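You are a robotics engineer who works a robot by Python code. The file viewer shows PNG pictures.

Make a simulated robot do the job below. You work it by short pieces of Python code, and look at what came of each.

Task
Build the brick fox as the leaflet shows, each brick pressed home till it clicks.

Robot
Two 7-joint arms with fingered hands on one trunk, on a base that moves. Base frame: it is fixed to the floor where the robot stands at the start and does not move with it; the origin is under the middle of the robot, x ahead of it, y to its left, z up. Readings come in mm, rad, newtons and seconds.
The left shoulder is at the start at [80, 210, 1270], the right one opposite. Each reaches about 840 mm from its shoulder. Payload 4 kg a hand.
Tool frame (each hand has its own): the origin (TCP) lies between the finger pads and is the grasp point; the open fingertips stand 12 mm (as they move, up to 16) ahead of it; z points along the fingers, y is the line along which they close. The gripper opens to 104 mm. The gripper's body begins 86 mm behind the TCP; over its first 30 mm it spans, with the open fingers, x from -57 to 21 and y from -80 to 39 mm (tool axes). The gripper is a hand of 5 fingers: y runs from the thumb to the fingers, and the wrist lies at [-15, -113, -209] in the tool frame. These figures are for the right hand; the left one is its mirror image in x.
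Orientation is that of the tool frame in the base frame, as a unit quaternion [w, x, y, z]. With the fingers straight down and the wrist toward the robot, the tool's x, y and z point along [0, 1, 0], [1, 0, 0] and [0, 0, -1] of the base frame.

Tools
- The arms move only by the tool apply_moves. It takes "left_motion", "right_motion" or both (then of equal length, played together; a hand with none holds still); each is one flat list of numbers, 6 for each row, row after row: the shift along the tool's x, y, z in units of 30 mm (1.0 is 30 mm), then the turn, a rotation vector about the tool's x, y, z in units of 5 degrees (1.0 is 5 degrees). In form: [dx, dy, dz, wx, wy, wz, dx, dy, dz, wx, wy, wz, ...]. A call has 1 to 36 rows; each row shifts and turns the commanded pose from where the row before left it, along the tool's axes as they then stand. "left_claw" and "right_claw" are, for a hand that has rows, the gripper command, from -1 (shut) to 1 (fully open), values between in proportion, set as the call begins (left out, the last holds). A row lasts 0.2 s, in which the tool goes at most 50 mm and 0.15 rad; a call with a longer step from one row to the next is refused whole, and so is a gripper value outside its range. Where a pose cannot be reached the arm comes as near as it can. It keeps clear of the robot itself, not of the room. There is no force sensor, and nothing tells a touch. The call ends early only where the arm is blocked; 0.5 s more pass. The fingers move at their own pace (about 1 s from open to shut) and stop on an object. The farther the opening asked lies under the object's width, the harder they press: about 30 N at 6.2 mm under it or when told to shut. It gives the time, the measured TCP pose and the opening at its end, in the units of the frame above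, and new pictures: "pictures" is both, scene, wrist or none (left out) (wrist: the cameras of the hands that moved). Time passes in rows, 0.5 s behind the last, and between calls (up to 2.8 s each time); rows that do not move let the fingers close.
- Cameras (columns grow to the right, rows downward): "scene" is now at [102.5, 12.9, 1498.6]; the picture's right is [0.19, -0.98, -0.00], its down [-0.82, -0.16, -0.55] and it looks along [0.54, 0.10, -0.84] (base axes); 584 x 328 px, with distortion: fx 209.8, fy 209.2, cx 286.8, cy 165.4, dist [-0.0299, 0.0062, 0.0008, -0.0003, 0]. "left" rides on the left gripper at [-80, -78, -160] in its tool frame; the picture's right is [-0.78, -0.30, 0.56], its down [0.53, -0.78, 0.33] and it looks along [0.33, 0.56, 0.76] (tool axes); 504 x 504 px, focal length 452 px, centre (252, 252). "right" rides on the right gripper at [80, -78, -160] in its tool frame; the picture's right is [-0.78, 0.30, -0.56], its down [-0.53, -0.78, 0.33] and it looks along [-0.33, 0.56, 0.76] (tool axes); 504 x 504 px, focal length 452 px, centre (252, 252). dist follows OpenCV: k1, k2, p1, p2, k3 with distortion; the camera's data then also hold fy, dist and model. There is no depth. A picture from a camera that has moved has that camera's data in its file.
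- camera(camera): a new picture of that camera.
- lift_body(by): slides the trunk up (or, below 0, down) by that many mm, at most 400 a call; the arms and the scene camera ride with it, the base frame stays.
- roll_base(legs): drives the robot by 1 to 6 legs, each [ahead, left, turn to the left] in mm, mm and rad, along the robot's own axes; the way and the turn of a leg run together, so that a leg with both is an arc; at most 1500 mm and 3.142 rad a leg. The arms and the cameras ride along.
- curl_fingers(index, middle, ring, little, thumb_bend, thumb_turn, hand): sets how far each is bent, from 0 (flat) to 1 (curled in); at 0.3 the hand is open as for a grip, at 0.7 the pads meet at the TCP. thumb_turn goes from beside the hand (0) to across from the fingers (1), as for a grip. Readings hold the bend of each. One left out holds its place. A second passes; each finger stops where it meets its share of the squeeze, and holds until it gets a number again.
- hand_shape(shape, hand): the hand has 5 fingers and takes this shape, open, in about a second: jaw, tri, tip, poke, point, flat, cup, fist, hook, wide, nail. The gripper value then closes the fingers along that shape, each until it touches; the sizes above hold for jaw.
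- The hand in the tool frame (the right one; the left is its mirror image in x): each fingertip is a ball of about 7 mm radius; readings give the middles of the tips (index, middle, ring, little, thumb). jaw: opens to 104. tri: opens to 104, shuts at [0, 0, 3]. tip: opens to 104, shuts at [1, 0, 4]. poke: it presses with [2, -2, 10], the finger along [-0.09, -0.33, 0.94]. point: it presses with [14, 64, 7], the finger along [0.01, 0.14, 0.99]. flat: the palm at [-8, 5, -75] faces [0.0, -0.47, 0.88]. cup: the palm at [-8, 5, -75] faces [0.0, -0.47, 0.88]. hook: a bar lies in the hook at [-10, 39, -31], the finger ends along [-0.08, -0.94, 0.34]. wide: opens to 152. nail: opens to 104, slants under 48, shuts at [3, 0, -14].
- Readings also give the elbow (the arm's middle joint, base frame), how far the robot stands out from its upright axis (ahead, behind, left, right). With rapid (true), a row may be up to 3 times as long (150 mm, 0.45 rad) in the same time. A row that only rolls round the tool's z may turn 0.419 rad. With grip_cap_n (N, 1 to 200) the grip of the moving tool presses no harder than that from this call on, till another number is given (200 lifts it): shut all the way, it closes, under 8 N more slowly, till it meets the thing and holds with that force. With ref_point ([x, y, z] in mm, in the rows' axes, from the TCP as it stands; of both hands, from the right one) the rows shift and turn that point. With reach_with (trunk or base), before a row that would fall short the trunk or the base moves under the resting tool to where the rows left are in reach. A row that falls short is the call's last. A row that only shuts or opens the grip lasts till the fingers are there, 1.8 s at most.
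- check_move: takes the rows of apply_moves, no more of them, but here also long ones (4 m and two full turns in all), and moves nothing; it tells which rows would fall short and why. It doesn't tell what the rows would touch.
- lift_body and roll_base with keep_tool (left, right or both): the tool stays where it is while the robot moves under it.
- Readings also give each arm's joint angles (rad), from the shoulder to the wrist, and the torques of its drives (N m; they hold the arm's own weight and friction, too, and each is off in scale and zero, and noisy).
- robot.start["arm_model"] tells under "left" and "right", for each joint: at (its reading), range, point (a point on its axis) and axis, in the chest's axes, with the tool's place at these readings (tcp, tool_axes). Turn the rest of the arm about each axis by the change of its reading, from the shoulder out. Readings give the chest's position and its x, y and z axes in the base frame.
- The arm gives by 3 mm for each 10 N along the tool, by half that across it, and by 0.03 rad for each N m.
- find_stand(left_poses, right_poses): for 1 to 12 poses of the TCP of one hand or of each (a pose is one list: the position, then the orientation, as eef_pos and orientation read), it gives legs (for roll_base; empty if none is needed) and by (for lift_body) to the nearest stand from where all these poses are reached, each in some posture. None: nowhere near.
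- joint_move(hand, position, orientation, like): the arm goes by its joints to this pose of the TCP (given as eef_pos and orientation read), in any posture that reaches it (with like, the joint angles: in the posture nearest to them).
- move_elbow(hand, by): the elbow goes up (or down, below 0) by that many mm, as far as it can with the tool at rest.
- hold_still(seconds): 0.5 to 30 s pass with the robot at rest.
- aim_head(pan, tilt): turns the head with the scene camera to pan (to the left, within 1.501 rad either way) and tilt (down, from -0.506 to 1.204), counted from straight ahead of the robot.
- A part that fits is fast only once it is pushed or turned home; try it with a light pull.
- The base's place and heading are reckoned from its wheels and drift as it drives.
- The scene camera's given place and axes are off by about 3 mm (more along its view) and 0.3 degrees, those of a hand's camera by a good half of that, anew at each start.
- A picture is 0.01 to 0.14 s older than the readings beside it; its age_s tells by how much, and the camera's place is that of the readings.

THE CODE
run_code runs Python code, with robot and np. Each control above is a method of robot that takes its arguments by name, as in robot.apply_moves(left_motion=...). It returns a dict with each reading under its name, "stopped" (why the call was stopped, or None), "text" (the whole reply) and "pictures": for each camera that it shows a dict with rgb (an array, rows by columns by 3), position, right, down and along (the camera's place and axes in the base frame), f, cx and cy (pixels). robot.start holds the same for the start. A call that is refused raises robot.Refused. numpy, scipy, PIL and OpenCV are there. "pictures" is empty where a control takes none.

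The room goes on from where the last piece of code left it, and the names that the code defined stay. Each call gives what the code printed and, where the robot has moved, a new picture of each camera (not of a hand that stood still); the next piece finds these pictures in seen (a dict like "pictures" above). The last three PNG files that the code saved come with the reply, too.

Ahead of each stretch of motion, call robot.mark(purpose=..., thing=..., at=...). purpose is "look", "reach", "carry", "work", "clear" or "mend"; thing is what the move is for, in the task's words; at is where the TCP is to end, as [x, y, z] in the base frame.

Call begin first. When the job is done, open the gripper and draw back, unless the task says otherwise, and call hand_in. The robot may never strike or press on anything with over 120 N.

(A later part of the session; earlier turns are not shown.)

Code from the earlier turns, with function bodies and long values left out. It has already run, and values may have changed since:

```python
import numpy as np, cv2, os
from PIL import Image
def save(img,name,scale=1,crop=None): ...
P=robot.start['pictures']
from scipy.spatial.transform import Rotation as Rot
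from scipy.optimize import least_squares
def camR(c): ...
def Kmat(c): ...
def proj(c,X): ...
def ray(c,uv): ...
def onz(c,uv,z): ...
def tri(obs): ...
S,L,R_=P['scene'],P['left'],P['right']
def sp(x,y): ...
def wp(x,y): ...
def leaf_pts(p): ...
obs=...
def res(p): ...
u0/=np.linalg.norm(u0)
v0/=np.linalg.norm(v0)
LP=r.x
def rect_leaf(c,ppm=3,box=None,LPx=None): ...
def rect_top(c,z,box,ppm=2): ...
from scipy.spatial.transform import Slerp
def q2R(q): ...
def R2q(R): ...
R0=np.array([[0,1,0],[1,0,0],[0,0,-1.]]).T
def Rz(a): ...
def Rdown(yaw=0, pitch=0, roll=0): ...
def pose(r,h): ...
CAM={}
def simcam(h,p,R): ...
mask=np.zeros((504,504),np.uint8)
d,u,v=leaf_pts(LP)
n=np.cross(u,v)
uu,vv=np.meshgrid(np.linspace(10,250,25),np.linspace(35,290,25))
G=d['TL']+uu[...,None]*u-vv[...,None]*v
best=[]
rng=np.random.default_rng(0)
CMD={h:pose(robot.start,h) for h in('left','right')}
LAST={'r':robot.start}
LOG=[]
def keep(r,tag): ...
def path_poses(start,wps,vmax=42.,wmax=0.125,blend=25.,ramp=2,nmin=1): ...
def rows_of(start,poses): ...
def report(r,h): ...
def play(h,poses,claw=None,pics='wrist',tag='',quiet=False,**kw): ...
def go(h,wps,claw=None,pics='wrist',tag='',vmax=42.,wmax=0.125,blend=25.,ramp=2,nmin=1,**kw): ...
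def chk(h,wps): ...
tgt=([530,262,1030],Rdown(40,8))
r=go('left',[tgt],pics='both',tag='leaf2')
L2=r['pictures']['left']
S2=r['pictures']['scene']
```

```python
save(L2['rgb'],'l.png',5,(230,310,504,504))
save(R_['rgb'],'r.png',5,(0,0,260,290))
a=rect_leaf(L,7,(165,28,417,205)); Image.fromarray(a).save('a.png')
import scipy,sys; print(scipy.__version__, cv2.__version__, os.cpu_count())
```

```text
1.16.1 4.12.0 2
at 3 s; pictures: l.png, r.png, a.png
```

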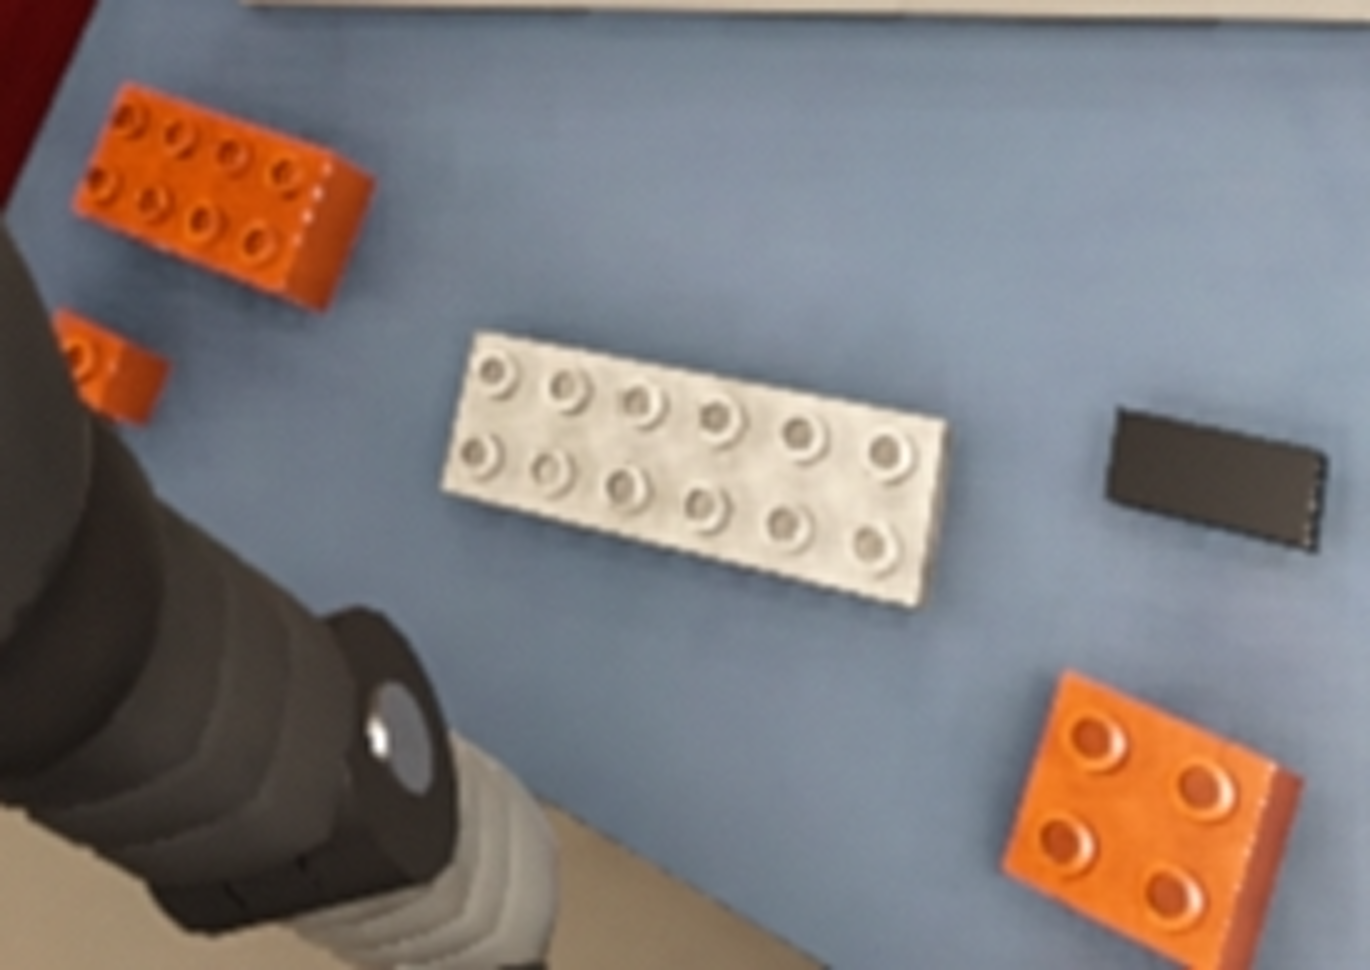

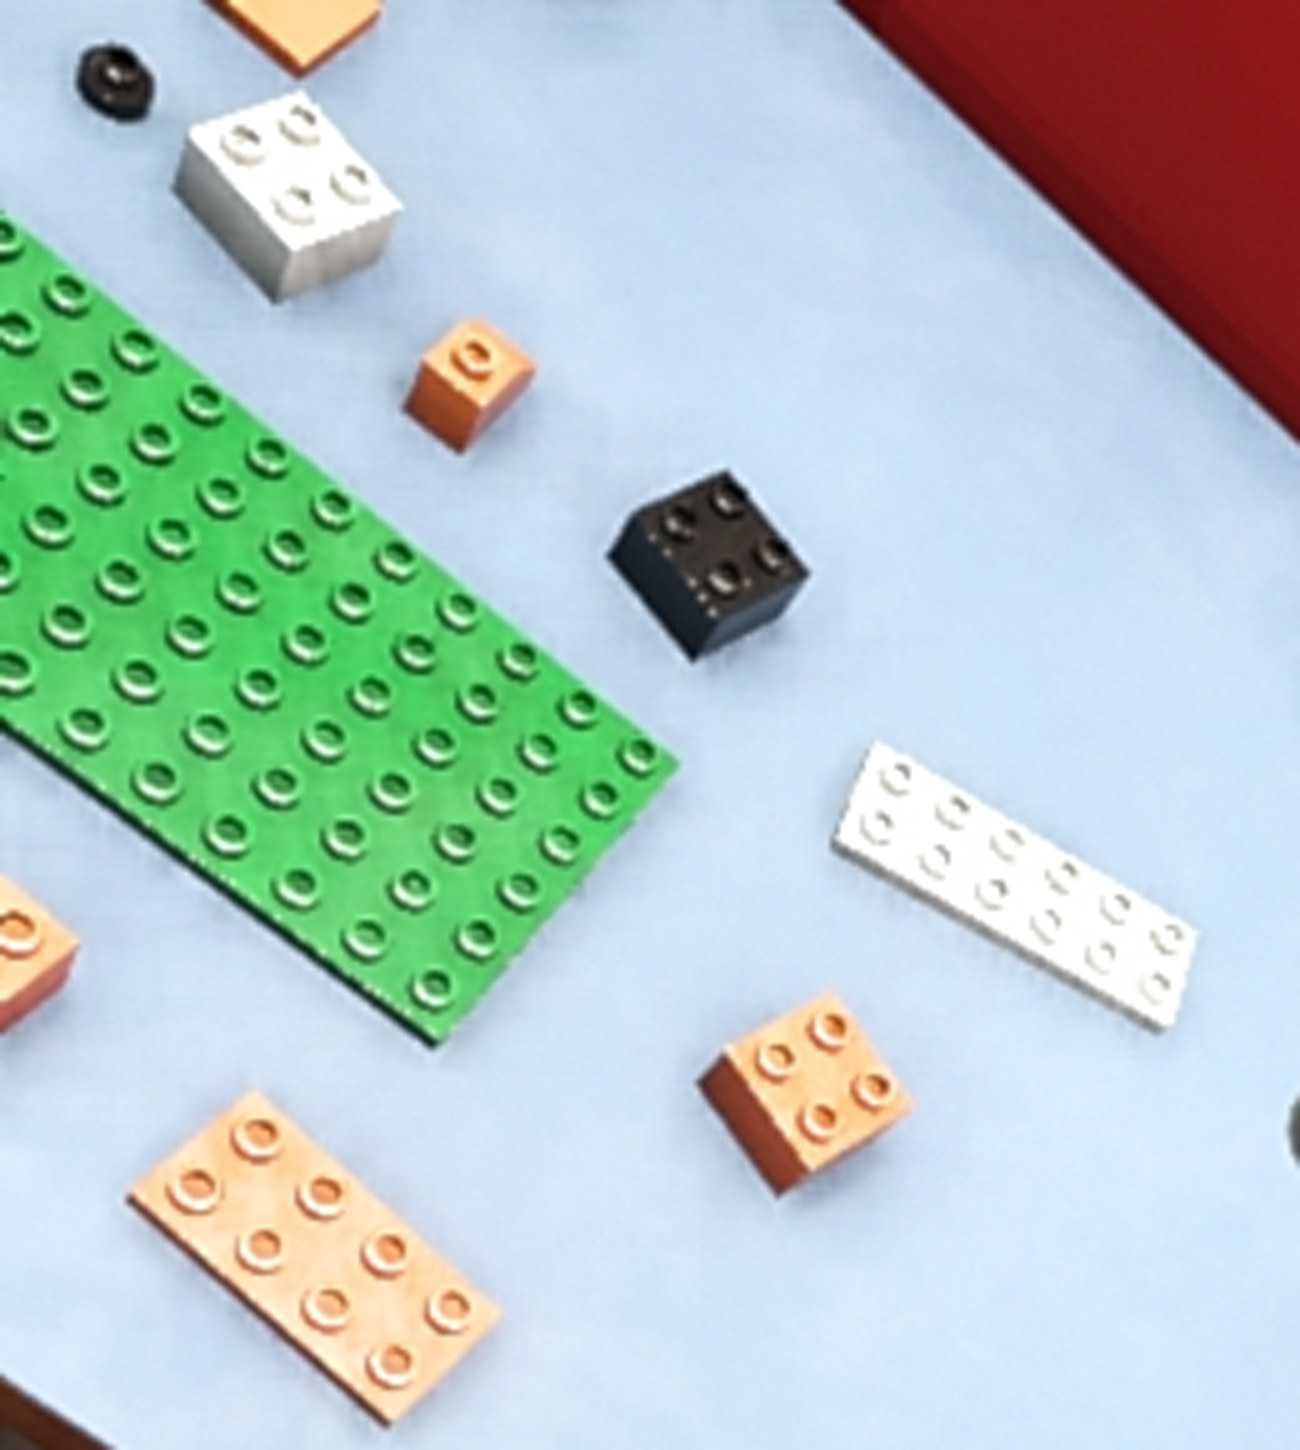

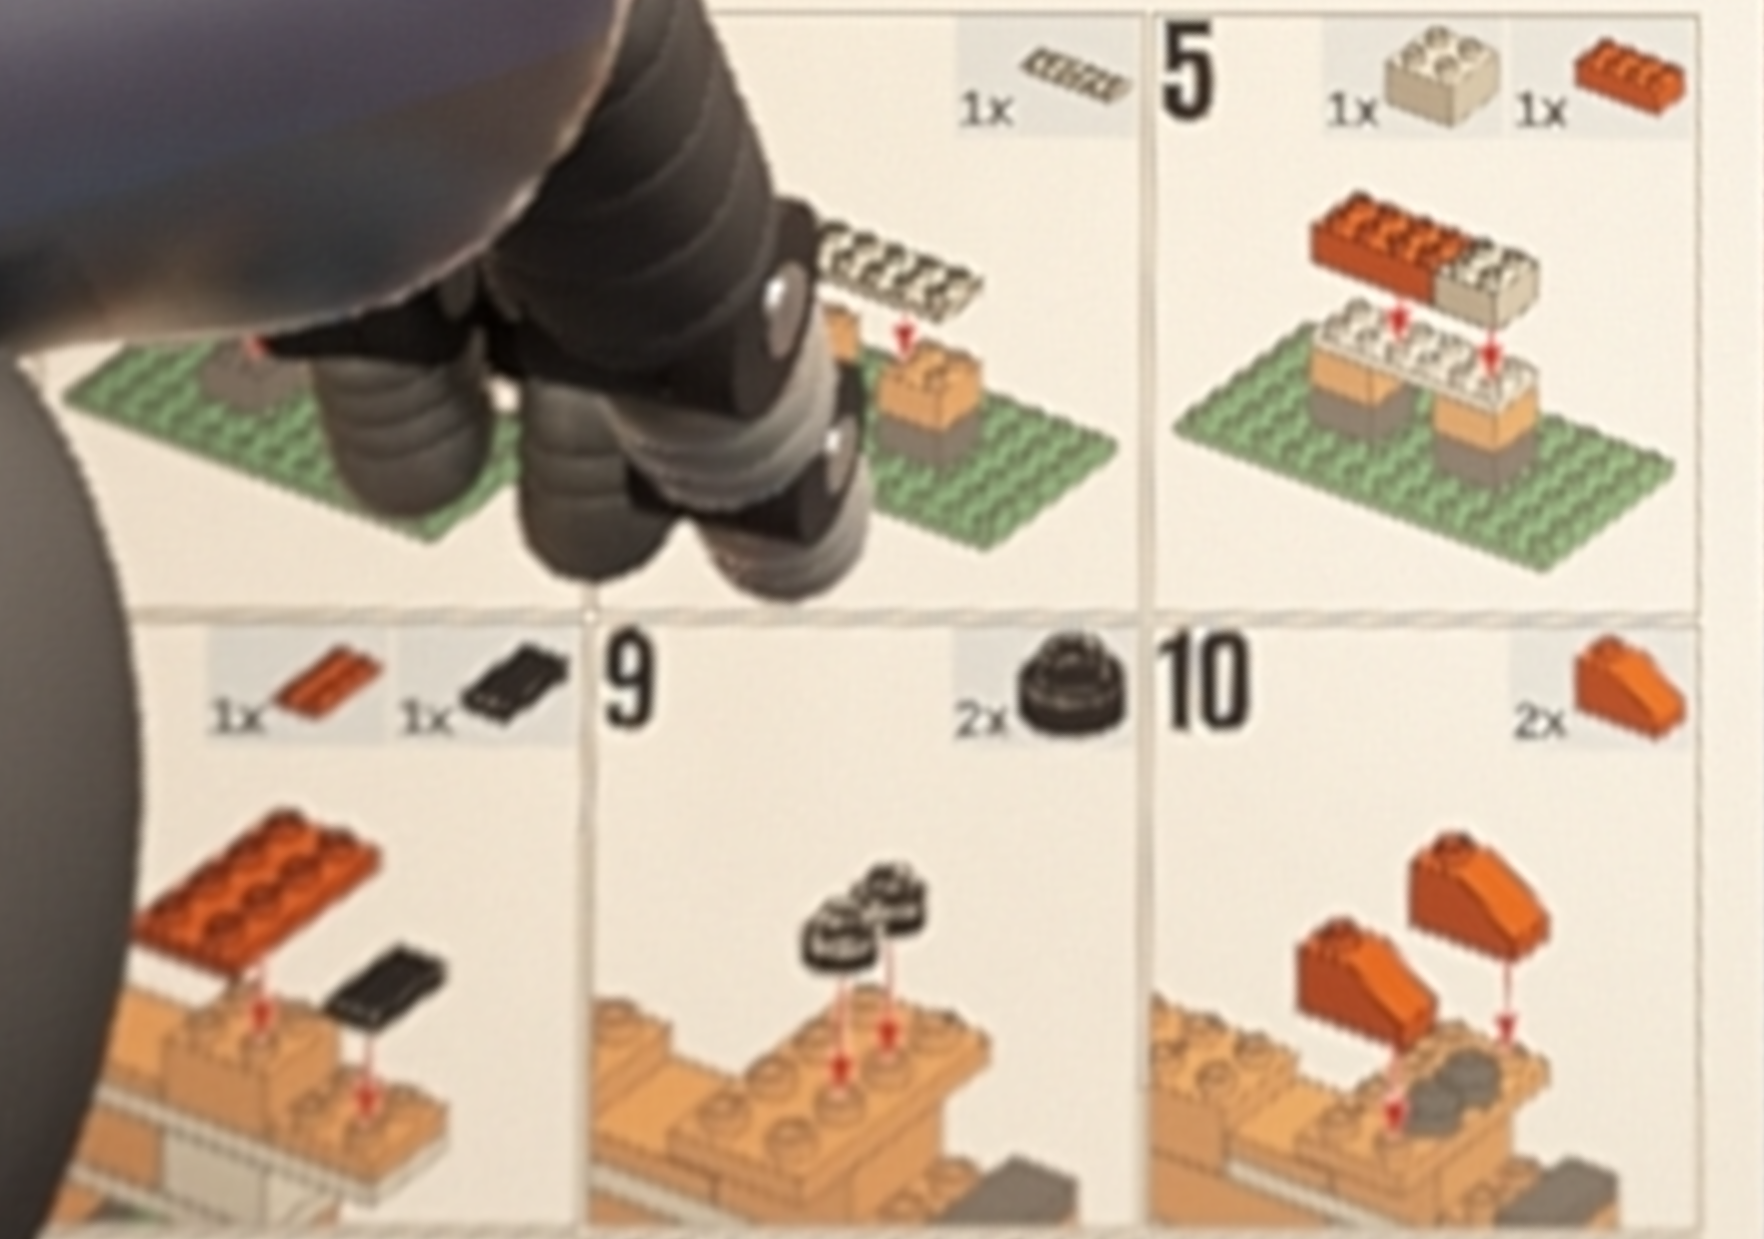

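```python
from scipy import ndimage as ndi
from scipy.spatial import ConvexHull
DIM=dict(p=16.,hb=19.2,hp=6.4,rs=4.8,ri=3.1,hs=3.4,cl=0.15)
class Model:
    # local frame: origin = middle of the underside; x = length (nx studs), y = width (ny)
    def __init__(s,nx,ny,kind,h=None):
        s.nx,s.ny,s.kind=nx,ny,kind; s.hh=h; s.build()
    def build(s):
        D=DIM;p=D['p'];nx,ny,kind=s.nx,s.ny,s.kind
        h=s.h=s.hh or (D['hb'] if kind in('brick','slope') else D['hp'])
        a,b=nx*p/2-D['cl'],ny*p/2-D['cl']; s.a,s.b=a,b
        if kind=='slope': prof=[(-a,0),(a,0),(a,D.get('lip',3.4)),(0,h),(-a,h)]   # falls toward +x
        else: prof=[(-a,0),(a,0),(a,h),(-a,h)]
        s.studs=np.array([((i-(nx-1)/2)*p,(j-(ny-1)/2)*p) for i in range(nx) for j in range(ny) if kind!='tile' and not(kind=='slope' and i==1)]).reshape(-1,2)
        pts=[];tan=[];typ=[]
        def line(A,B,t):
            A=np.array(A,float);B=np.array(B,float);Ln=np.linalg.norm(B-A);n=max(2,int(Ln/1.2))
            for f in (np.arange(n)+.5)/n:
                if min(f,1-f)*Ln<0.9: continue
                pts.append(A+f*(B-A));tan.append((B-A)/Ln);typ.append(t)
        def circ(cx,cy,r,z,t,n=20):
            for th in np.arange(n)*2*np.pi/n:
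                pts.append([cx+r*np.cos(th),cy+r*np.sin(th),z]);tan.append([-np.sin(th),np.cos(th),0]);typ.append(t)
        if kind=='round':
            circ(0,0,a,h,0,40);circ(0,0,a,0,1,40)
            V=np.array([(a*np.cos(t),a*np.sin(t),z) for t in np.arange(40)*2*np.pi/40 for z in(0,h)])
        else:
            n=len(prof)
            for i in range(n):
                (x0,z0),(x1,z1)=prof[i],prof[(i+1)%n]
                for y in(-b,b): line((x0,y,z0),(x1,y,z1),1 if z0==z1==0 else (5 if x0==x1 else 0))
                line((x0,-b,z0),(x0,b,z0),1 if z0==0 else 0)
            V=np.array([(x,y,z) for x,z in prof for y in(-b,b)])
        for cx,cy in s.studs:
            circ(cx,cy,D['rs'],h+D['hs'],2);circ(cx,cy,D['ri'],h+D['hs'],3,14);circ(cx,cy,D['rs'],h,4)
        s.pts=np.array(pts,float);s.tan=np.array(tan,float);s.typ=np.array(typ);s.V=V
        s.eq=np.unique(np.round(ConvexHull(V).equations,5),axis=0)
    def blocks(s,X,C):
        """X points, C camera, both local: is the segment X->C blocked by this model?"""
        d=C-X; d/=np.linalg.norm(d,axis=1,keepdims=True)
        num=-(X@s.eq[:,:3].T+s.eq[:,3]+0.06); den=d@s.eq[:,:3].T
        with np.errstate(divide='ignore',invalid='ignore'): t=num/den
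        t1=np.where(den>1e-9,t,np.inf).min(1); t0=np.where(den<-1e-9,t,-np.inf).max(1)
        par=((np.abs(den)<=1e-9)&(num<0)).any(1)
        hit=(t1>np.maximum(t0,0))&~par
        if len(s.studs):
            ta=(s.h-X[:,2])/d[:,2];tb=(s.h+DIM['hs']-0.05-X[:,2])/d[:,2]
            lo=np.maximum(np.minimum(ta,tb),0);hi=np.maximum(ta,tb)
            o=X[:,None,:2]-s.studs[None]; dd=d[:,None,:2]
            tc=np.clip(-(o*dd).sum(-1)/np.maximum((dd*dd).sum(-1),1e-9),lo[:,None],np.maximum(hi,lo)[:,None])
            hit|=((np.linalg.norm(o+dd*tc[...,None],axis=-1)<DIM['rs']-0.08)&(hi>lo)[:,None]).any(1)
        return hit
def T_of(x,y,z,yaw,rx=0,ry=0): return (np.array([x,y,z],float),Rot.from_rotvec(np.radians([rx,ry,0])).as_matrix()@Rz(yaw))
def yaw_of(R): return np.degrees(np.arctan2(R[1,0],R[0,0]))
def tilt_of(R): return np.round(np.degrees([-R[1,2],R[0,2]]),2)
def visible(m,T,c,occ=(),mask=None,types=None):
    t,R=T; C=c['position']; ok=~m.blocks(m.pts,(C-t)@R); W=m.pts@R.T+t
    for mo,(to,Ro) in occ:
        ok&=~mo.blocks((W-to)@Ro,(C-to)@Ro)
    uv=proj(c,W); H,Wd=c['rgb'].shape[:2]
    ok&=(uv>3).all(1)&(uv[:,0]<Wd-4)&(uv[:,1]<H-4)&(((W-C)@c['along'])>20)
    if mask is not None:
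        i=np.clip(np.round(uv).astype(int),0,[Wd-1,H-1]); ok&=mask[i[:,1],i[:,0]]==0
    if types is not None: ok&=np.isin(m.typ,types)
    return ok
_G={}
def grads(c,sig=0.7):
    k=(id(c['rgb']),sig)
    if k not in _G:
        if len(_G)>30:_G.clear()
        im=(c['rgb'].astype(np.float32)/255)**0.75*255
        gx=np.stack([ndi.gaussian_filter(im[...,i],sig,order=(0,1)) for i in range(3)],-1)
        gy=np.stack([ndi.gaussian_filter(im[...,i],sig,order=(1,0)) for i in range(3)],-1)
        _G[k]=(gx,gy,c['rgb'])
    return _G[k][:2]
def samp(a,uv):
    u=uv.reshape(-1,2).astype(np.float32); n=len(u); w=1000; pad=(-n)%w
    u=np.r_[u,np.zeros((pad,2),np.float32)].reshape(-1,w,2)
    return cv2.remap(a,u[...,0],u[...,1],cv2.INTER_CUBIC).reshape(-1,3)[:n].reshape(uv.shape[:-1]+(3,))
def edge_uv(m,T,c,ok):
    t,R=T; W=m.pts[ok]@R.T+t; uv=proj(c,W); tg=proj(c,W+0.1*m.tan[ok]@R.T)-uv
    tg/=np.linalg.norm(tg,axis=1,keepdims=True)+1e-9
    return uv,np.c_[-tg[:,1],tg[:,0]]
def gmag(c,uv,n,sig=0.7):
    gx,gy=grads(c,sig); a=samp(gx,uv);b=samp(gy,uv)
    gn=np.linalg.norm(a*n[...,:1]+b*n[...,1:],axis=-1); gt=np.linalg.norm(-a*n[...,1:]+b*n[...,:1],axis=-1)
    return np.maximum(gn-0.7*gt,0)
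def score(m,T,c,ok,sig=0.7):
    uv,n=edge_uv(m,T,c,ok); g=gmag(c,uv,n,sig); w=np.where(np.isin(m.typ[ok],[0,1,5]),1.,0.6)
    return (w*np.sqrt(g)).sum()/w.sum()
def match(m,T,c,ok,rng):
    uv,n=edge_uv(m,T,c,ok); s=np.arange(-rng,rng+.01,0.25)
    g=gmag(c,uv[:,None]+s[None,:,None]*n[:,None],np.repeat(n[:,None],len(s),1))
    pk=np.zeros_like(g,bool); pk[:,1:-1]=(g[:,1:-1]>=g[:,:-2])&(g[:,1:-1]>g[:,2:])
    gg=np.where(pk,g*np.exp(-0.5*(s/(rng*0.8))**2),0); i=np.clip(gg.argmax(1),1,len(s)-2); k=np.arange(len(i))
    a,b,d=g[k,i-1],g[k,i],g[k,i+1]; off=s[i]+0.25*np.clip(0.5*(a-d)/(a-2*b+d-1e-9),-1,1)
    w=np.where(gg.max(1)>0,np.clip((b-1.5)/10,0,1),0)*np.where(np.isin(m.typ[ok],[0,1,5]),1.,0.5)
    return uv+off[:,None]*n,n,w
def pert(T,d):
    return (T[0]+d[:3],Rot.from_rotvec(np.radians(d[3:6])).as_matrix()@T[1])
def fit(m,T,views,free=(0,1,5),search=None,rngs=(2.5,2,1.5,1.25,1.25),prior=None,types=None,quiet=False):
    """views: list of (cam, occluders, mask). free: indices of (x,y,z,rx,ry,rz). search=(mm,deg)"""
    free=list(free); T00=T
    if search:
        for sig,(rr,ra,n) in((1.3,(search[0],search[1],11)),(0.9,(search[0]/4,search[1]/3,7))):
            oks=[visible(m,T,c,o,k,types) for c,o,k in views]; best=(-1,T)
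            for a in (np.linspace(-ra,ra,5) if ra else [0]):
                for dx in np.linspace(-rr,rr,n):
                    for dy in np.linspace(-rr,rr,n):
                        T2=pert(T,np.array([dx,dy,0,0,0,a])); sc=sum(score(m,T2,v[0],ok,sig)*ok.sum() for v,ok in zip(views,oks) if ok.sum())
                        if sc>best[0]:best=(sc,T2)
            T=best[1]
    for rg in rngs:
        ms=[]
        for c,o,k in views:
            ok=visible(m,T,c,o,k,types)
            if ok.sum(): ms.append((c,ok)+match(m,T,c,ok,rg))
        def res(x):
            d=np.zeros(6);d[free]=x;t,R=pert(T,d)
            e=[np.sqrt(w)*((proj(c,m.pts[ok]@R.T+t)-q)*n).sum(1) for c,ok,q,n,w in ms]
            if prior is not None:
                dd=np.r_[t-T00[0],np.degrees(Rot.from_matrix(R@T00[1].T).as_rotvec())]/np.array(prior)
                e.append(np.repeat(dd*0.3,25))
            return np.concatenate(e)
        r=least_squares(res,np.zeros(len(free)),loss='cauchy',f_scale=0.45,diff_step=None,x_scale=1.)
        d=np.zeros(6);d[free]=r.x;T=pert(T,d)
    if not quiet: print('fit',np.round(T[0],2),'yaw %.2f'%yaw_of(T[1]),'tilt',tilt_of(T[1]),'n',len(r.fun),'med %.2f'%np.median(np.abs(r.fun[r.fun!=0])))
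    return T
def overlay(c,items,name,box=None,sc=None,mask=None,gam=1.,pad=25,ret=False,types=None):
    if box is None:
        uv=np.concatenate([proj(c,m.V@T[1].T+T[0]) for m,T in items]); H,W=c['rgb'].shape[:2]
        box=(int(max(0,uv[:,0].min()-pad)),int(max(0,uv[:,1].min()-pad)),int(min(W,uv[:,0].max()+pad)),int(min(H,uv[:,1].max()+pad)))
    x0,y0,x1,y1=box; sc=sc or max(1,int(900/max(x1-x0,y1-y0)))
    a=cv2.resize(c['rgb'][y0:y1,x0:x1],None,fx=sc,fy=sc,interpolation=cv2.INTER_CUBIC)
    if gam!=1: a=(255*(a/255.)**gam).astype(np.uint8)
    a=np.ascontiguousarray(a)
    for i,(m,T) in enumerate(items):
        ok=visible(m,T,c,[it for j,it in enumerate(items) if j!=i],mask,types)
        uv=proj(c,m.pts[ok]@T[1].T+T[0]); col=[(255,0,255),(0,255,255),(255,255,0),(0,80,255)][i%4]
        for u in (uv-[x0,y0]+.5)*sc-.5: cv2.circle(a,(int(u[0]*8),int(u[1]*8)),9,col,-1,cv2.LINE_AA,3)
    if ret: return a
    Image.fromarray(a).save(name)
MB=Model(12,6,'plate')
# baseplate local x: from the left (col 0) to the right (col 11)
def r5(x,y): return ((x+.5)/5-.5,(y+.5)/5-.5)
cs={(11,5):(638,753),(11,0):(433,986),(2,5):(67,292),(6,0):(85,724),(8,5):(458,607),(8,2):(324,736),(5,3):(170,535)}
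def res(x):
    T=T_of(*x); return np.concatenate([proj(R_,T[0]+T[1]@[(i-5.5)*16,(j-2.5)*16,9.8])-r5(*uv) for (i,j),uv in cs.items()])
r=least_squares(res,[575,-55,770,-95]); print(r.x,np.round(r.fun,1))
TB=fit(MB,T_of(*r.x),[(R_,(),None)],free=(0,1,2,5))
fit(MB,TB,[(R_,(),None)],free=range(6))
fit(MB,TB,[(S,(),None)],free=(0,1,2,5),types=[0,1])
overlay(R_,[(MB,TB)],'a.png',sc=6)
```

```text
[584.21623571 -52.64132    758.77551278 -95.10910865] [-0.1  0.1 -0.  -0.2 -0.1 -0.1 -0.1 -0.  -0.1  0.2  0.3  0.1  0.2 -0.1]
fit [584.31 -52.83 759.64] yaw -95.09 tilt [-0.  0.] n 2706 med 0.24
fit [583.75 -52.88 760.45] yaw -95.02 tilt [0.35 0.66] n 2703 med 0.24
fit [580.16 -55.26 762.66] yaw -95.33 tilt [-0.  0.] n 625 med 0.23
at 3 s; pictures: a.png
```

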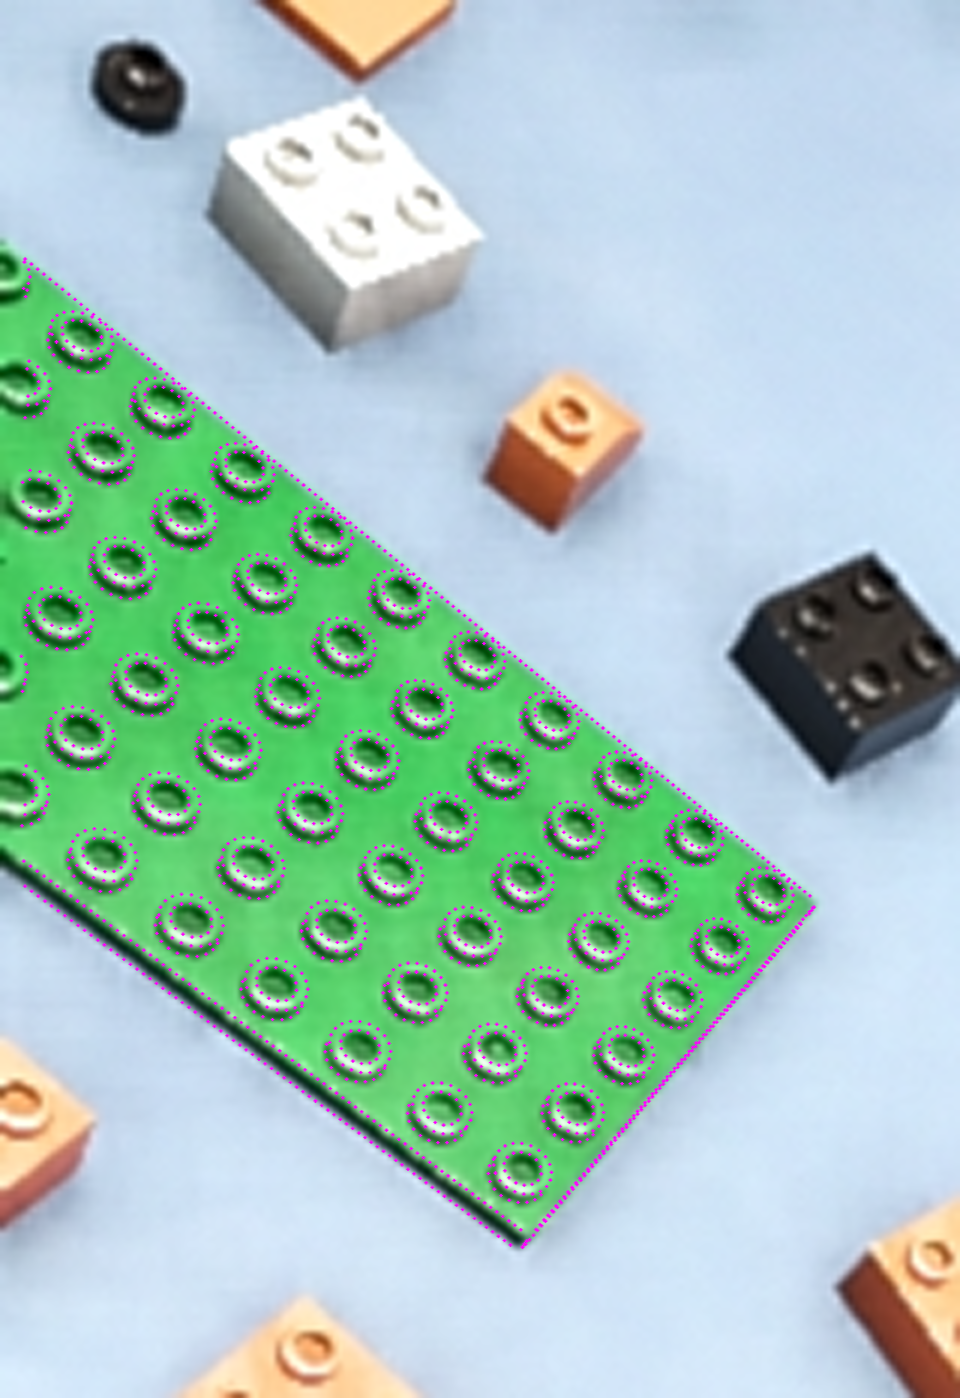

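```python
ZT=761.
MOD=dict(b22=Model(2,2,'brick'),b24=Model(4,2,'brick'),b23=Model(3,2,'brick'),p26=Model(6,2,'plate'),p24=Model(4,2,'plate'),p22=Model(2,2,'plate'),
         t22=Model(2,2,'tile'),t12=Model(2,1,'tile'),rnd=Model(1,1,'round'),s12=Model(2,1,'slope'),s22=Model(2,2,'slope'))
def init2(c,m,a,b,z=None):
    """pose from two pixels: middle of the -x top edge (or stud) and the +x one"""
    A,B=onz(c,[a,b],(ZT if z is None else z)+m.h+DIM['hs']); M=(A+B)/2
    return T_of(M[0],M[1],ZT if z is None else z,np.degrees(np.arctan2(*(B-A)[1::-1])))
def mid(*p): return np.mean(p,0)
OBJ={}
def add(n,k,T,views,**kw):
    print(n,end=' '); OBJ[n]=[MOD[k],fit(MOD[k],T,[(v,(),None) for v in views],**kw)]
add('blk1','b22',init2(R_,MOD['b22'],r5(*mid((678,522),(722,577))),r5(*mid((728,497),(772,552)))),[R_],search=(2,4))
add('blk2','b22',init2(R_,MOD['b22'],wp(*mid((703,318),(712,343))),wp(*mid((721,318),(729,342)))),[R_],search=(4,12))
add('or_a','b22',init2(R_,MOD['b22'],r5(*mid((775,1057),(818,1118))),r5(*mid((828,1027),(871,1088)))),[R_],search=(2,4))
add('wb','b22',init2(R_,MOD['b22'],r5(*mid((243,143),(295,203))),r5(*mid((298,122),(350,182)))),[R_],search=(2,4))
add('wp1','p26',init2(R_,MOD['p26'],r5(*mid((895,775),(876,826))),r5(*mid((1168,936),(1154,986)))),[R_],search=(2,2))
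add('p24','p24',init2(R_,MOD['p24'],r5(*mid((257,1137),(196,1189))),r5(*mid((449,1309),(391,1365)))),[R_],search=(2,2))
def l5(x,y): return ((x+.5)/5-.5+230,(y+.5)/5-.5+310)
add('wp2','p26',init2(L2,MOD['p26'],l5(*mid((493,370),(476,453))),l5(*mid((886,451),(870,543)))),[L2],search=(2,2))
add('b24','b24',init2(L2,MOD['b24'],l5(*mid((127,118),(98,183))),l5(*mid((285,172),(256,241)))),[L2],search=(2,2))
add('or_d','b22',init2(L2,MOD['b22'],l5(*mid((1095,738),(1063,843))),l5(*mid((1203,787),(1170,896)))),[L2],search=(2,2))
T=init2(L2,MOD['t12'],l5(1113,452),l5(1312,498),z=ZT-3.4); add('t12','t12',(T[0]+[0,0,3.4],T[1]),[L2],search=(2,2))
overlay(R_,[OBJ[k] for k in('blk1','blk2','or_a','wb','wp1','p24')],'a.png',sc=5,pad=8)
overlay(L2,[OBJ[k] for k in('wp2','b24','or_d','t12')],'b.png',sc=5,pad=8)
for k in('wp2','b24','or_d'): fit(*OBJ[k],[(L2,(),None)],free=(0,1,2,5))
fit(*OBJ['t12'],[(L2,(),None),(L,(),None)],free=(0,1,2,5))
for k in('wp1','p24','or_a','wb'): fit(*OBJ[k],[(R_,(),None)],free=(0,1,2,5))
print('wall foot',onz(R_,[wp(420,0),wp(640,210),wp(865,428)],ZT),onz(L,[wp(965,300),wp(1259,122)],ZT))
```

```text
blk1 fit [ 672.22 -132.72  761.  ] yaw -19.77 tilt [-0.  0.] n 366 med 0.27
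blk2 fit [ 800.31 -308.14  761.  ] yaw -52.08 tilt [-0.  0.] n 359 med 0.36
or_a fit [ 562.99 -213.25  761.  ] yaw -25.57 tilt [-0.  0.] n 366 med 0.25
wb fit [685.8  -16.75 761.  ] yaw -17.32 tilt [-0.  0.] n 366 med 0.19
wp1 fit [ 653.12 -236.62  761.  ] yaw -82.50 tilt [-0.  0.] n 854 med 0.23
p24 fit [ 474.16 -148.39  761.  ] yaw -102.57 tilt [-0.  0.] n 594 med 0.20
wp2 fit [536.09 339.12 761.  ] yaw -85.65 tilt [-0.  0.] n 852 med 0.23
b24 fit [561.24 457.59 761.  ] yaw -94.81 tilt [-0.  0.] n 627 med 0.32
or_d fit [504.02 246.83 761.  ] yaw -95.77 tilt [-0.  0.] n 306 med 0.27
t12 fit [557.97 248.97 761.  ] yaw -88.09 tilt [-0.  0.] n 114 med 0.32
fit [536.21 339.74 759.66] yaw -85.66 tilt [-0.  0.] n 852 med 0.23
fit [562.56 465.81 751.35] yaw -94.51 tilt [-0.  0.] n 627 med 0.28
fit [504.03 247.79 757.7 ] yaw -95.64 tilt [-0.  0.] n 306 med 0.23
fit [560.53 254.12 741.84] yaw -87.86 tilt [-0.  0.] n 228 med 0.27
fit [ 650.09 -235.72  764.63] yaw -82.47 tilt [-0.  0.] n 854 med 0.21
fit [ 474.41 -148.4   760.43] yaw -102.56 tilt [-0.  0.] n 594 med 0.19
fit [ 564.52 -213.66  758.72] yaw -25.62 tilt [-0.  0.] n 366 med 0.27
fit [684.21 -17.25 762.67] yaw -17.31 tilt [-0.  0.] n 366 med 0.20
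wall foot [[ 884.89011448  -74.00715535  761.        ]
 [ 869.53930946 -241.61132291  761.        ]
 [ 848.72440562 -441.48443659  761.        ]] [[891.25614572  58.74036226 761.        ]
 [875.36876405 -79.80791543 761.        ]]
at 3 s; pictures: a.png, b.png
```

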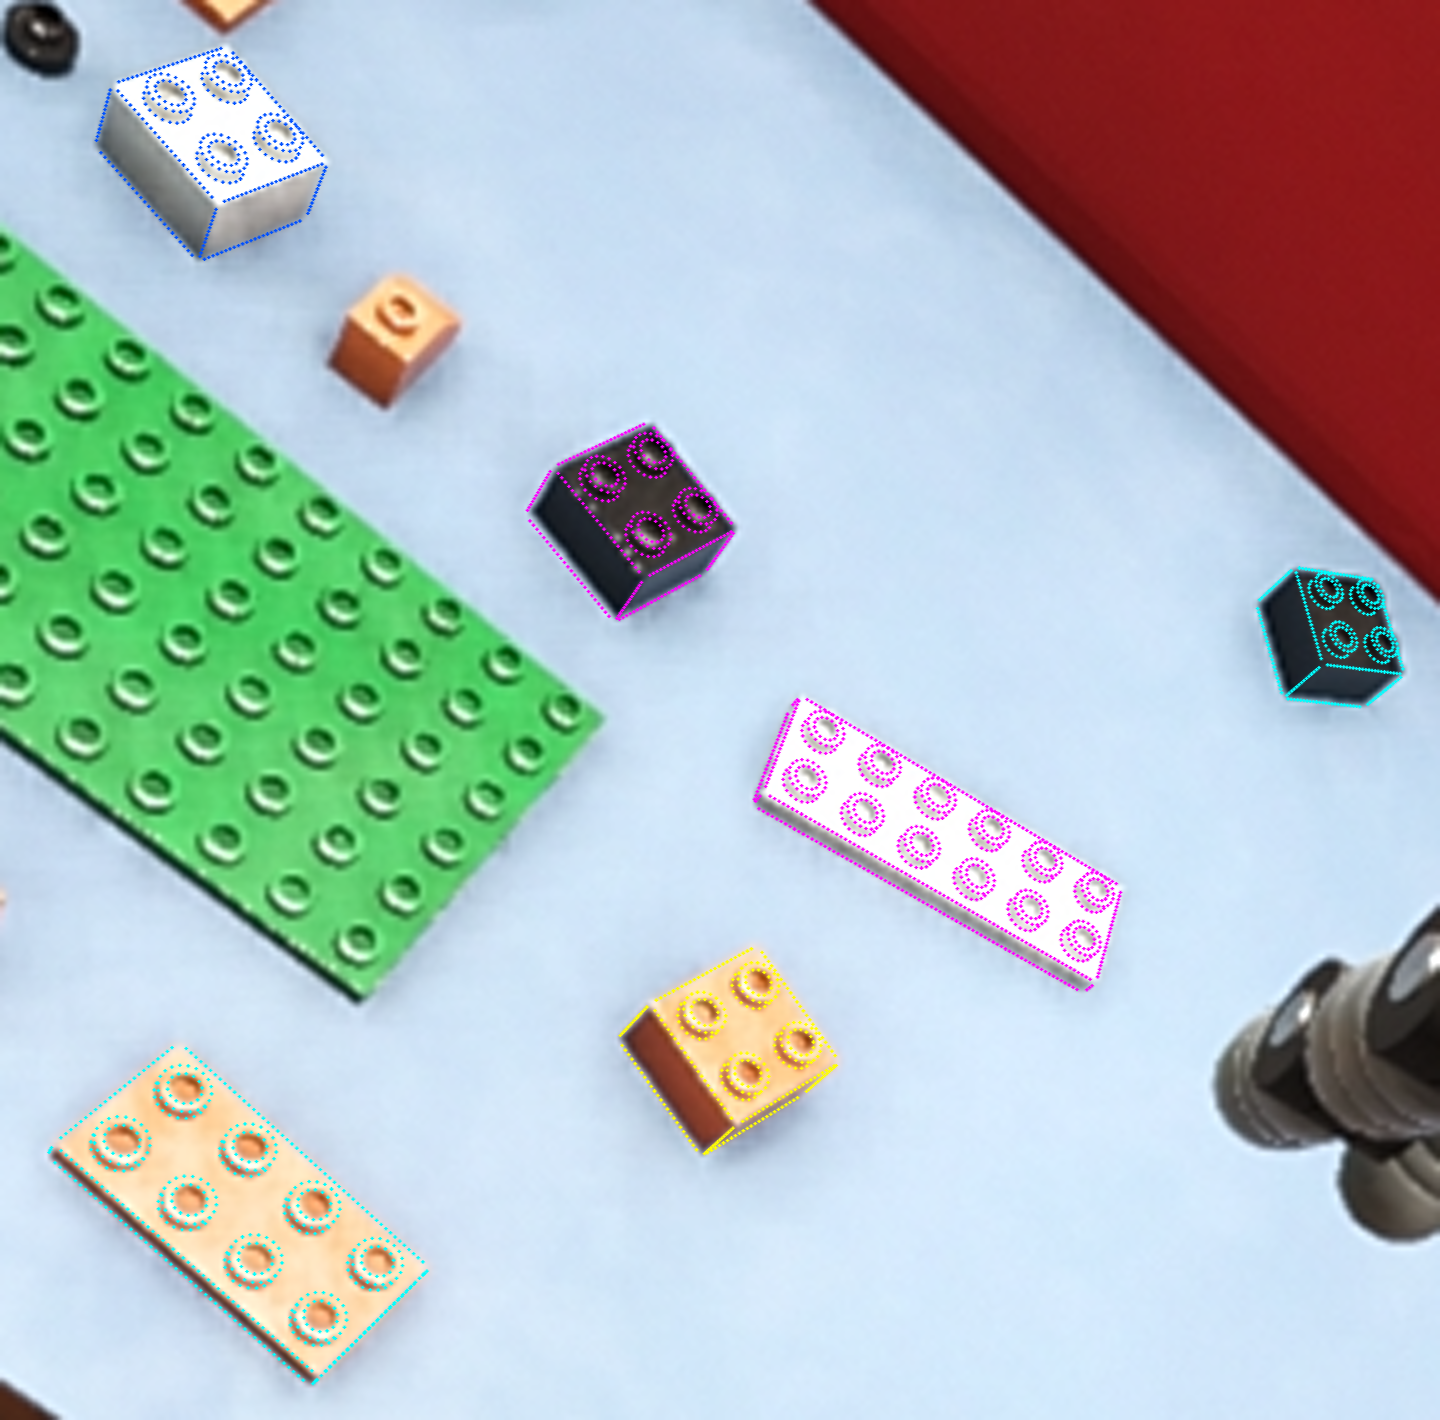

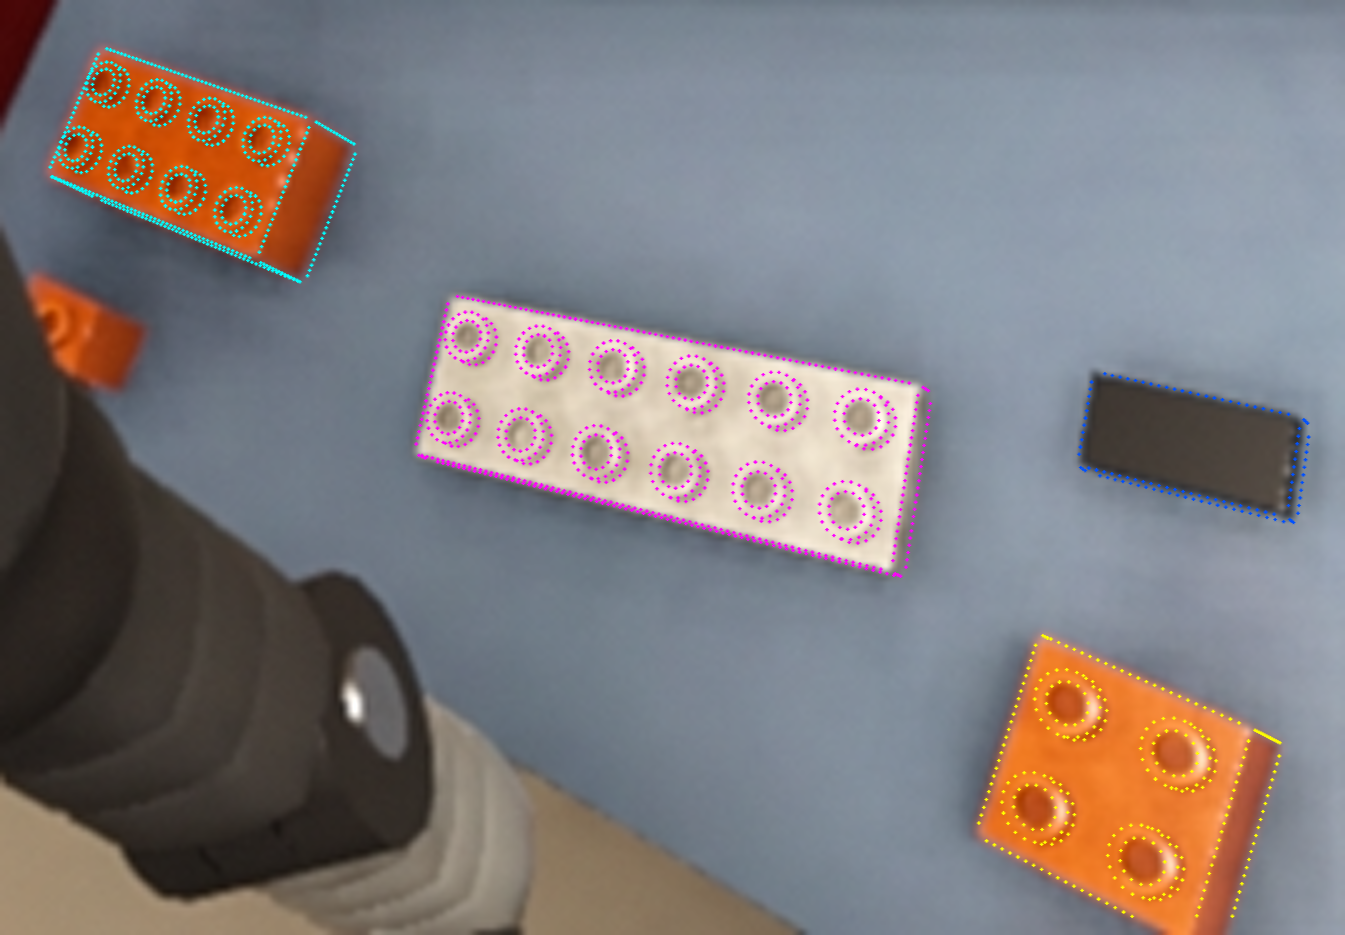

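```python
AM=robot.start['arm_model']
def fk(h,q):
    a=AM[h]; R=np.eye(3); t=np.zeros(3); pts=[]
    for i in range(7):
        p=np.array(a['point'][i]); ax=np.array(a['axis'][i]); ax=ax/np.linalg.norm(ax)
        pts.append(R@p+t); Ri=Rot.from_rotvec(ax*(q[i]-a['at'][i])).as_matrix()
        t=R@(p-Ri@p)+t; R=R@Ri
    return R@np.array(a['tcp'])+t,R@np.array(a['tool_axes']).T,np.array(pts)
def wrist_d(h,p,R,chest):
    s=1 if h=='left' else -1
    w=np.array(p)+R@np.array([15*s,-113,-209.]); return np.linalg.norm(w-(np.array(chest)+[77,210*s,0])),np.round(w)
GR=[('right',(672,-133,775),-20),('right',(800,-308,775),-52),('right',(800,-308,775),38),('right',(823,-13,775),40),('right',(775,18,770),20),('right',(735,15,770),0),('right',(474,-148,770),-12),('right',(481,-8,770),0),
    ('right',(584,-53,880),-5),('right',(584,-53,900),85),('right',(584,-53,900),-95),
    ('left',(561,458,775),-5),('left',(515,475,775),-5),('left',(584,-53,840),-5),('left',(584,-120,850),-5),('left',(584,0,900),-5),('left',(823,-13,775),-50)]
for h,p,y in GR:
    print(h,p,y,[int(wrist_d(h,p,Rdown(y),ch)[0]) for ch in [(3,0,1271),(120,0,1271),(120,0,1170),(150,0,1170),(150,0,1120)]])
print('front edge',onz(S,[(185,169),(300,199),(420,231),(550,263)],760))
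print('base front',onz(S,[(280,268)],250),onz(S,[(280,268)],150))
save(S2['rgb'],'s.png',3)
```

```text
right (672, -133, 775) -20 [568, 474, 420, 395, 374]
right (800, -308, 775) -52 [700, 595, 554, 525, 510]
right (800, -308, 775) 38 [724, 623, 583, 556, 542]
right (823, -13, 775) 40 [734, 629, 590, 562, 548]
right (775, 18, 770) 20 [684, 586, 542, 516, 500]
right (735, 15, 770) 0 [650, 556, 511, 486, 469]
right (474, -148, 770) -12 [410, 341, 261, 243, 206]
right (481, -8, 770) 0 [450, 386, 317, 302, 273]
right (584, -53, 880) -5 [456, 361, 322, 297, 288]
right (584, -53, 900) 85 [535, 426, 399, 369, 364]
right (584, -53, 900) -95 [590, 495, 472, 448, 444]
left (561, 458, 775) -5 [541, 469, 415, 398, 377]
left (515, 475, 775) -5 [520, 457, 401, 387, 365]
left (584, -53, 840) -5 [510, 426, 383, 363, 349]
left (584, -120, 850) -5 [540, 462, 426, 407, 396]
left (584, 0, 900) -5 [463, 369, 337, 313, 307]
left (823, -13, 775) -50 [750, 646, 608, 580, 566]
front edge [[ 479.21950513  518.62370703  760.        ]
 [ 435.06435068   25.3316686   760.        ]
 [ 391.80532812 -410.4039635   760.        ]
 [ 359.77522346 -825.33641099  760.        ]]
base front [243.67463359  77.72800891 250.        ] [254.9812677   82.92006472 150.        ]
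at 3 s; pictures: s.png
```

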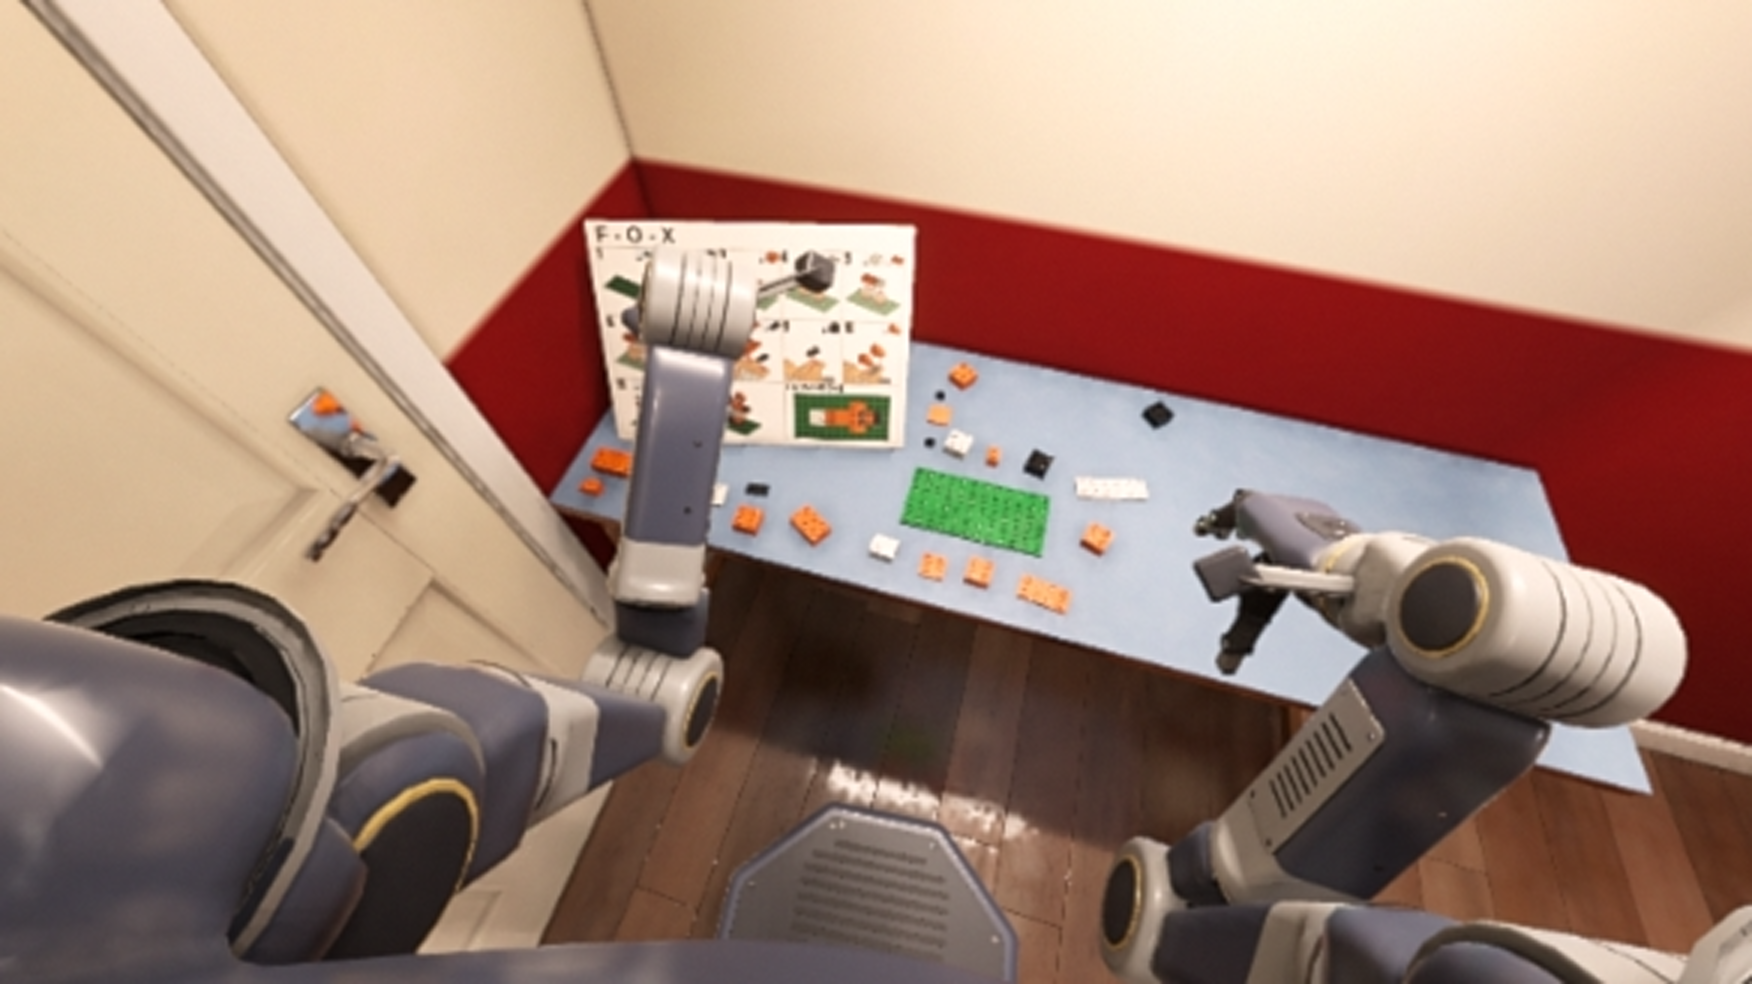

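```python
tgt=([366,247,960],Rdown(-6))
chk('left',[tgt])
robot.mark(purpose='reach',thing='orange 2x2 brick (leg)',at=[506,247,870])
r=go('left',[tgt],claw=0.15,pics=None,tag='lstand')
robot.mark(purpose='reach',thing='black 2x2 brick',at=[504,-224,947])
r=robot.roll_base(legs=[[140,0,0]]); keep(r,'roll'); print(r['text'])
r=robot.lift_body(by=-90); keep(r,'lift')
r=robot.hand_shape(shape='tri',hand='right'); keep(r,'shape'); print(r['text'])
```

```text
every row is in reach
left fingertips at the last pose, as now bent (base frame): [[421.0, 236.0, 957.0], [424.0, 253.0, 956.0], [427.0, 270.0, 960.0], [425.0, 285.0, 979.0], [305.0, 254.0, 958.0]]
left t 4.9 pos [363.  248.8 960.7] meas-cmd [-3.   1.8  0.7] rot deg [-0.01 -0.16  0.25] gap 59.2 stopped None
t: 6.8
left_eef_pos: [501.9, 250.4, 961.0]
left_orientation: [0.001, 0.741, 0.672, -0.001]
left_finger_gap: 59.2
left_shape: jaw
left_bend: [0.47, 0.47, 0.47, 0.47, 0.47, 1.0]
left_fingertips: [[-5.0, 37.0, 3.7], [10.7, 37.5, 3.7], [27.2, 38.3, 0.2], [43.4, 39.5, -12.2], [0.2, -38.0, 2.7]]
left_joint angles: [0.216, -0.084, 0.138, 2.304, 0.279, -1.621, -0.351]
left_joint torques: [0.34, 2.13, 0.84, 5.54, 0.24, 1.13, -0.06]
left_elbow: [173.6, 199.0, 973.6]
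right_eef_pos: [503.6, -223.1, 1037.9]
right_orientation: [-0.001, 0.706, 0.709, 0.0]
right_finger_gap: 103.5
right_shape: jaw
right_bend: [0.3, 0.3, 0.3, 0.3, 0.3, 0.97]
right_fingertips: [[5.8, 57.4, 2.8], [-11.0, 59.0, 3.9], [-27.3, 58.4, -0.4], [-42.8, 56.4, -18.7], [-0.1, -59.3, 1.6]]
right_joint angles: [-0.021, 0.229, 0.211, 2.426, 0.082, -2.014, -0.141]
right_joint torques: [-0.05, 4.7, -0.06, 3.42, 0.2, 0.72, -0.02]
right_elbow: [266.9, -204.1, 976.5]
trunk travel left (down, up): [-645.0, 195.0]
robot x, y, heading: [140.4, -1.4, 0.004]
stands out: [439.0, 270.0, 320.0, 288.0]
chest position: [140.7, 0.0, 1270.6]
chest axes: [[1.0, 0.0034, -0.0016], [-0.0034, 1.0, 0.0], [0.0016, 0.0, 1.0]]
head pan, tilt: [0.188, 0.99]
t: 9.4
left_eef_pos: [500.0, 249.3, 872.3]
left_orientation: [0.001, 0.74, 0.672, -0.001]
left_finger_gap: 59.2
left_shape: jaw
left_bend: [0.47, 0.47, 0.47, 0.47, 0.47, 1.0]
left_fingertips: [[-5.0, 37.0, 3.7], [10.7, 37.5, 3.7], [27.2, 38.3, 0.2], [43.4, 39.5, -12.2], [0.2, -38.0, 2.7]]
left_joint angles: [0.234, -0.082, 0.12, 2.306, 0.276, -1.623, -0.349]
left_joint torques: [-0.13, 2.41, 0.55, 5.25, 0.14, 1.11, 0.0]
left_elbow: [172.6, 198.5, 882.5]
right_eef_pos: [502.6, -224.1, 947.6]
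right_orientation: [-0.001, 0.706, 0.709, 0.0]
right_finger_gap: 101.7
right_shape: tri
right_bend: [0.31, 0.3, 0.93, 0.93, 0.3, 0.97]
right_fingertips: [[8.9, 58.1, 3.0], [-9.3, 58.7, 4.5], [-25.1, -6.9, -51.6], [-36.8, -9.7, -56.5], [-0.1, -59.3, 1.6]]
right_joint angles: [-0.023, 0.227, 0.213, 2.426, 0.08, -2.012, -0.141]
right_joint torques: [-0.21, 5.12, -0.19, 3.26, 0.12, 0.78, -0.03]
right_elbow: [268.7, -205.7, 882.4]
trunk travel left (down, up): [-555.0, 285.0]
robot x, y, heading: [140.2, -1.4, 0.004]
stands out: [439.0, 270.0, 319.0, 288.0]
chest position: [140.1, 0.6, 1180.9]
chest axes: [[1.0, 0.0034, -0.0014], [-0.0034, 1.0, 0.0], [0.0014, 0.0001, 1.0]]
head pan, tilt: [0.188, 0.99]
at 9 s; pictures: scene, right, left
```

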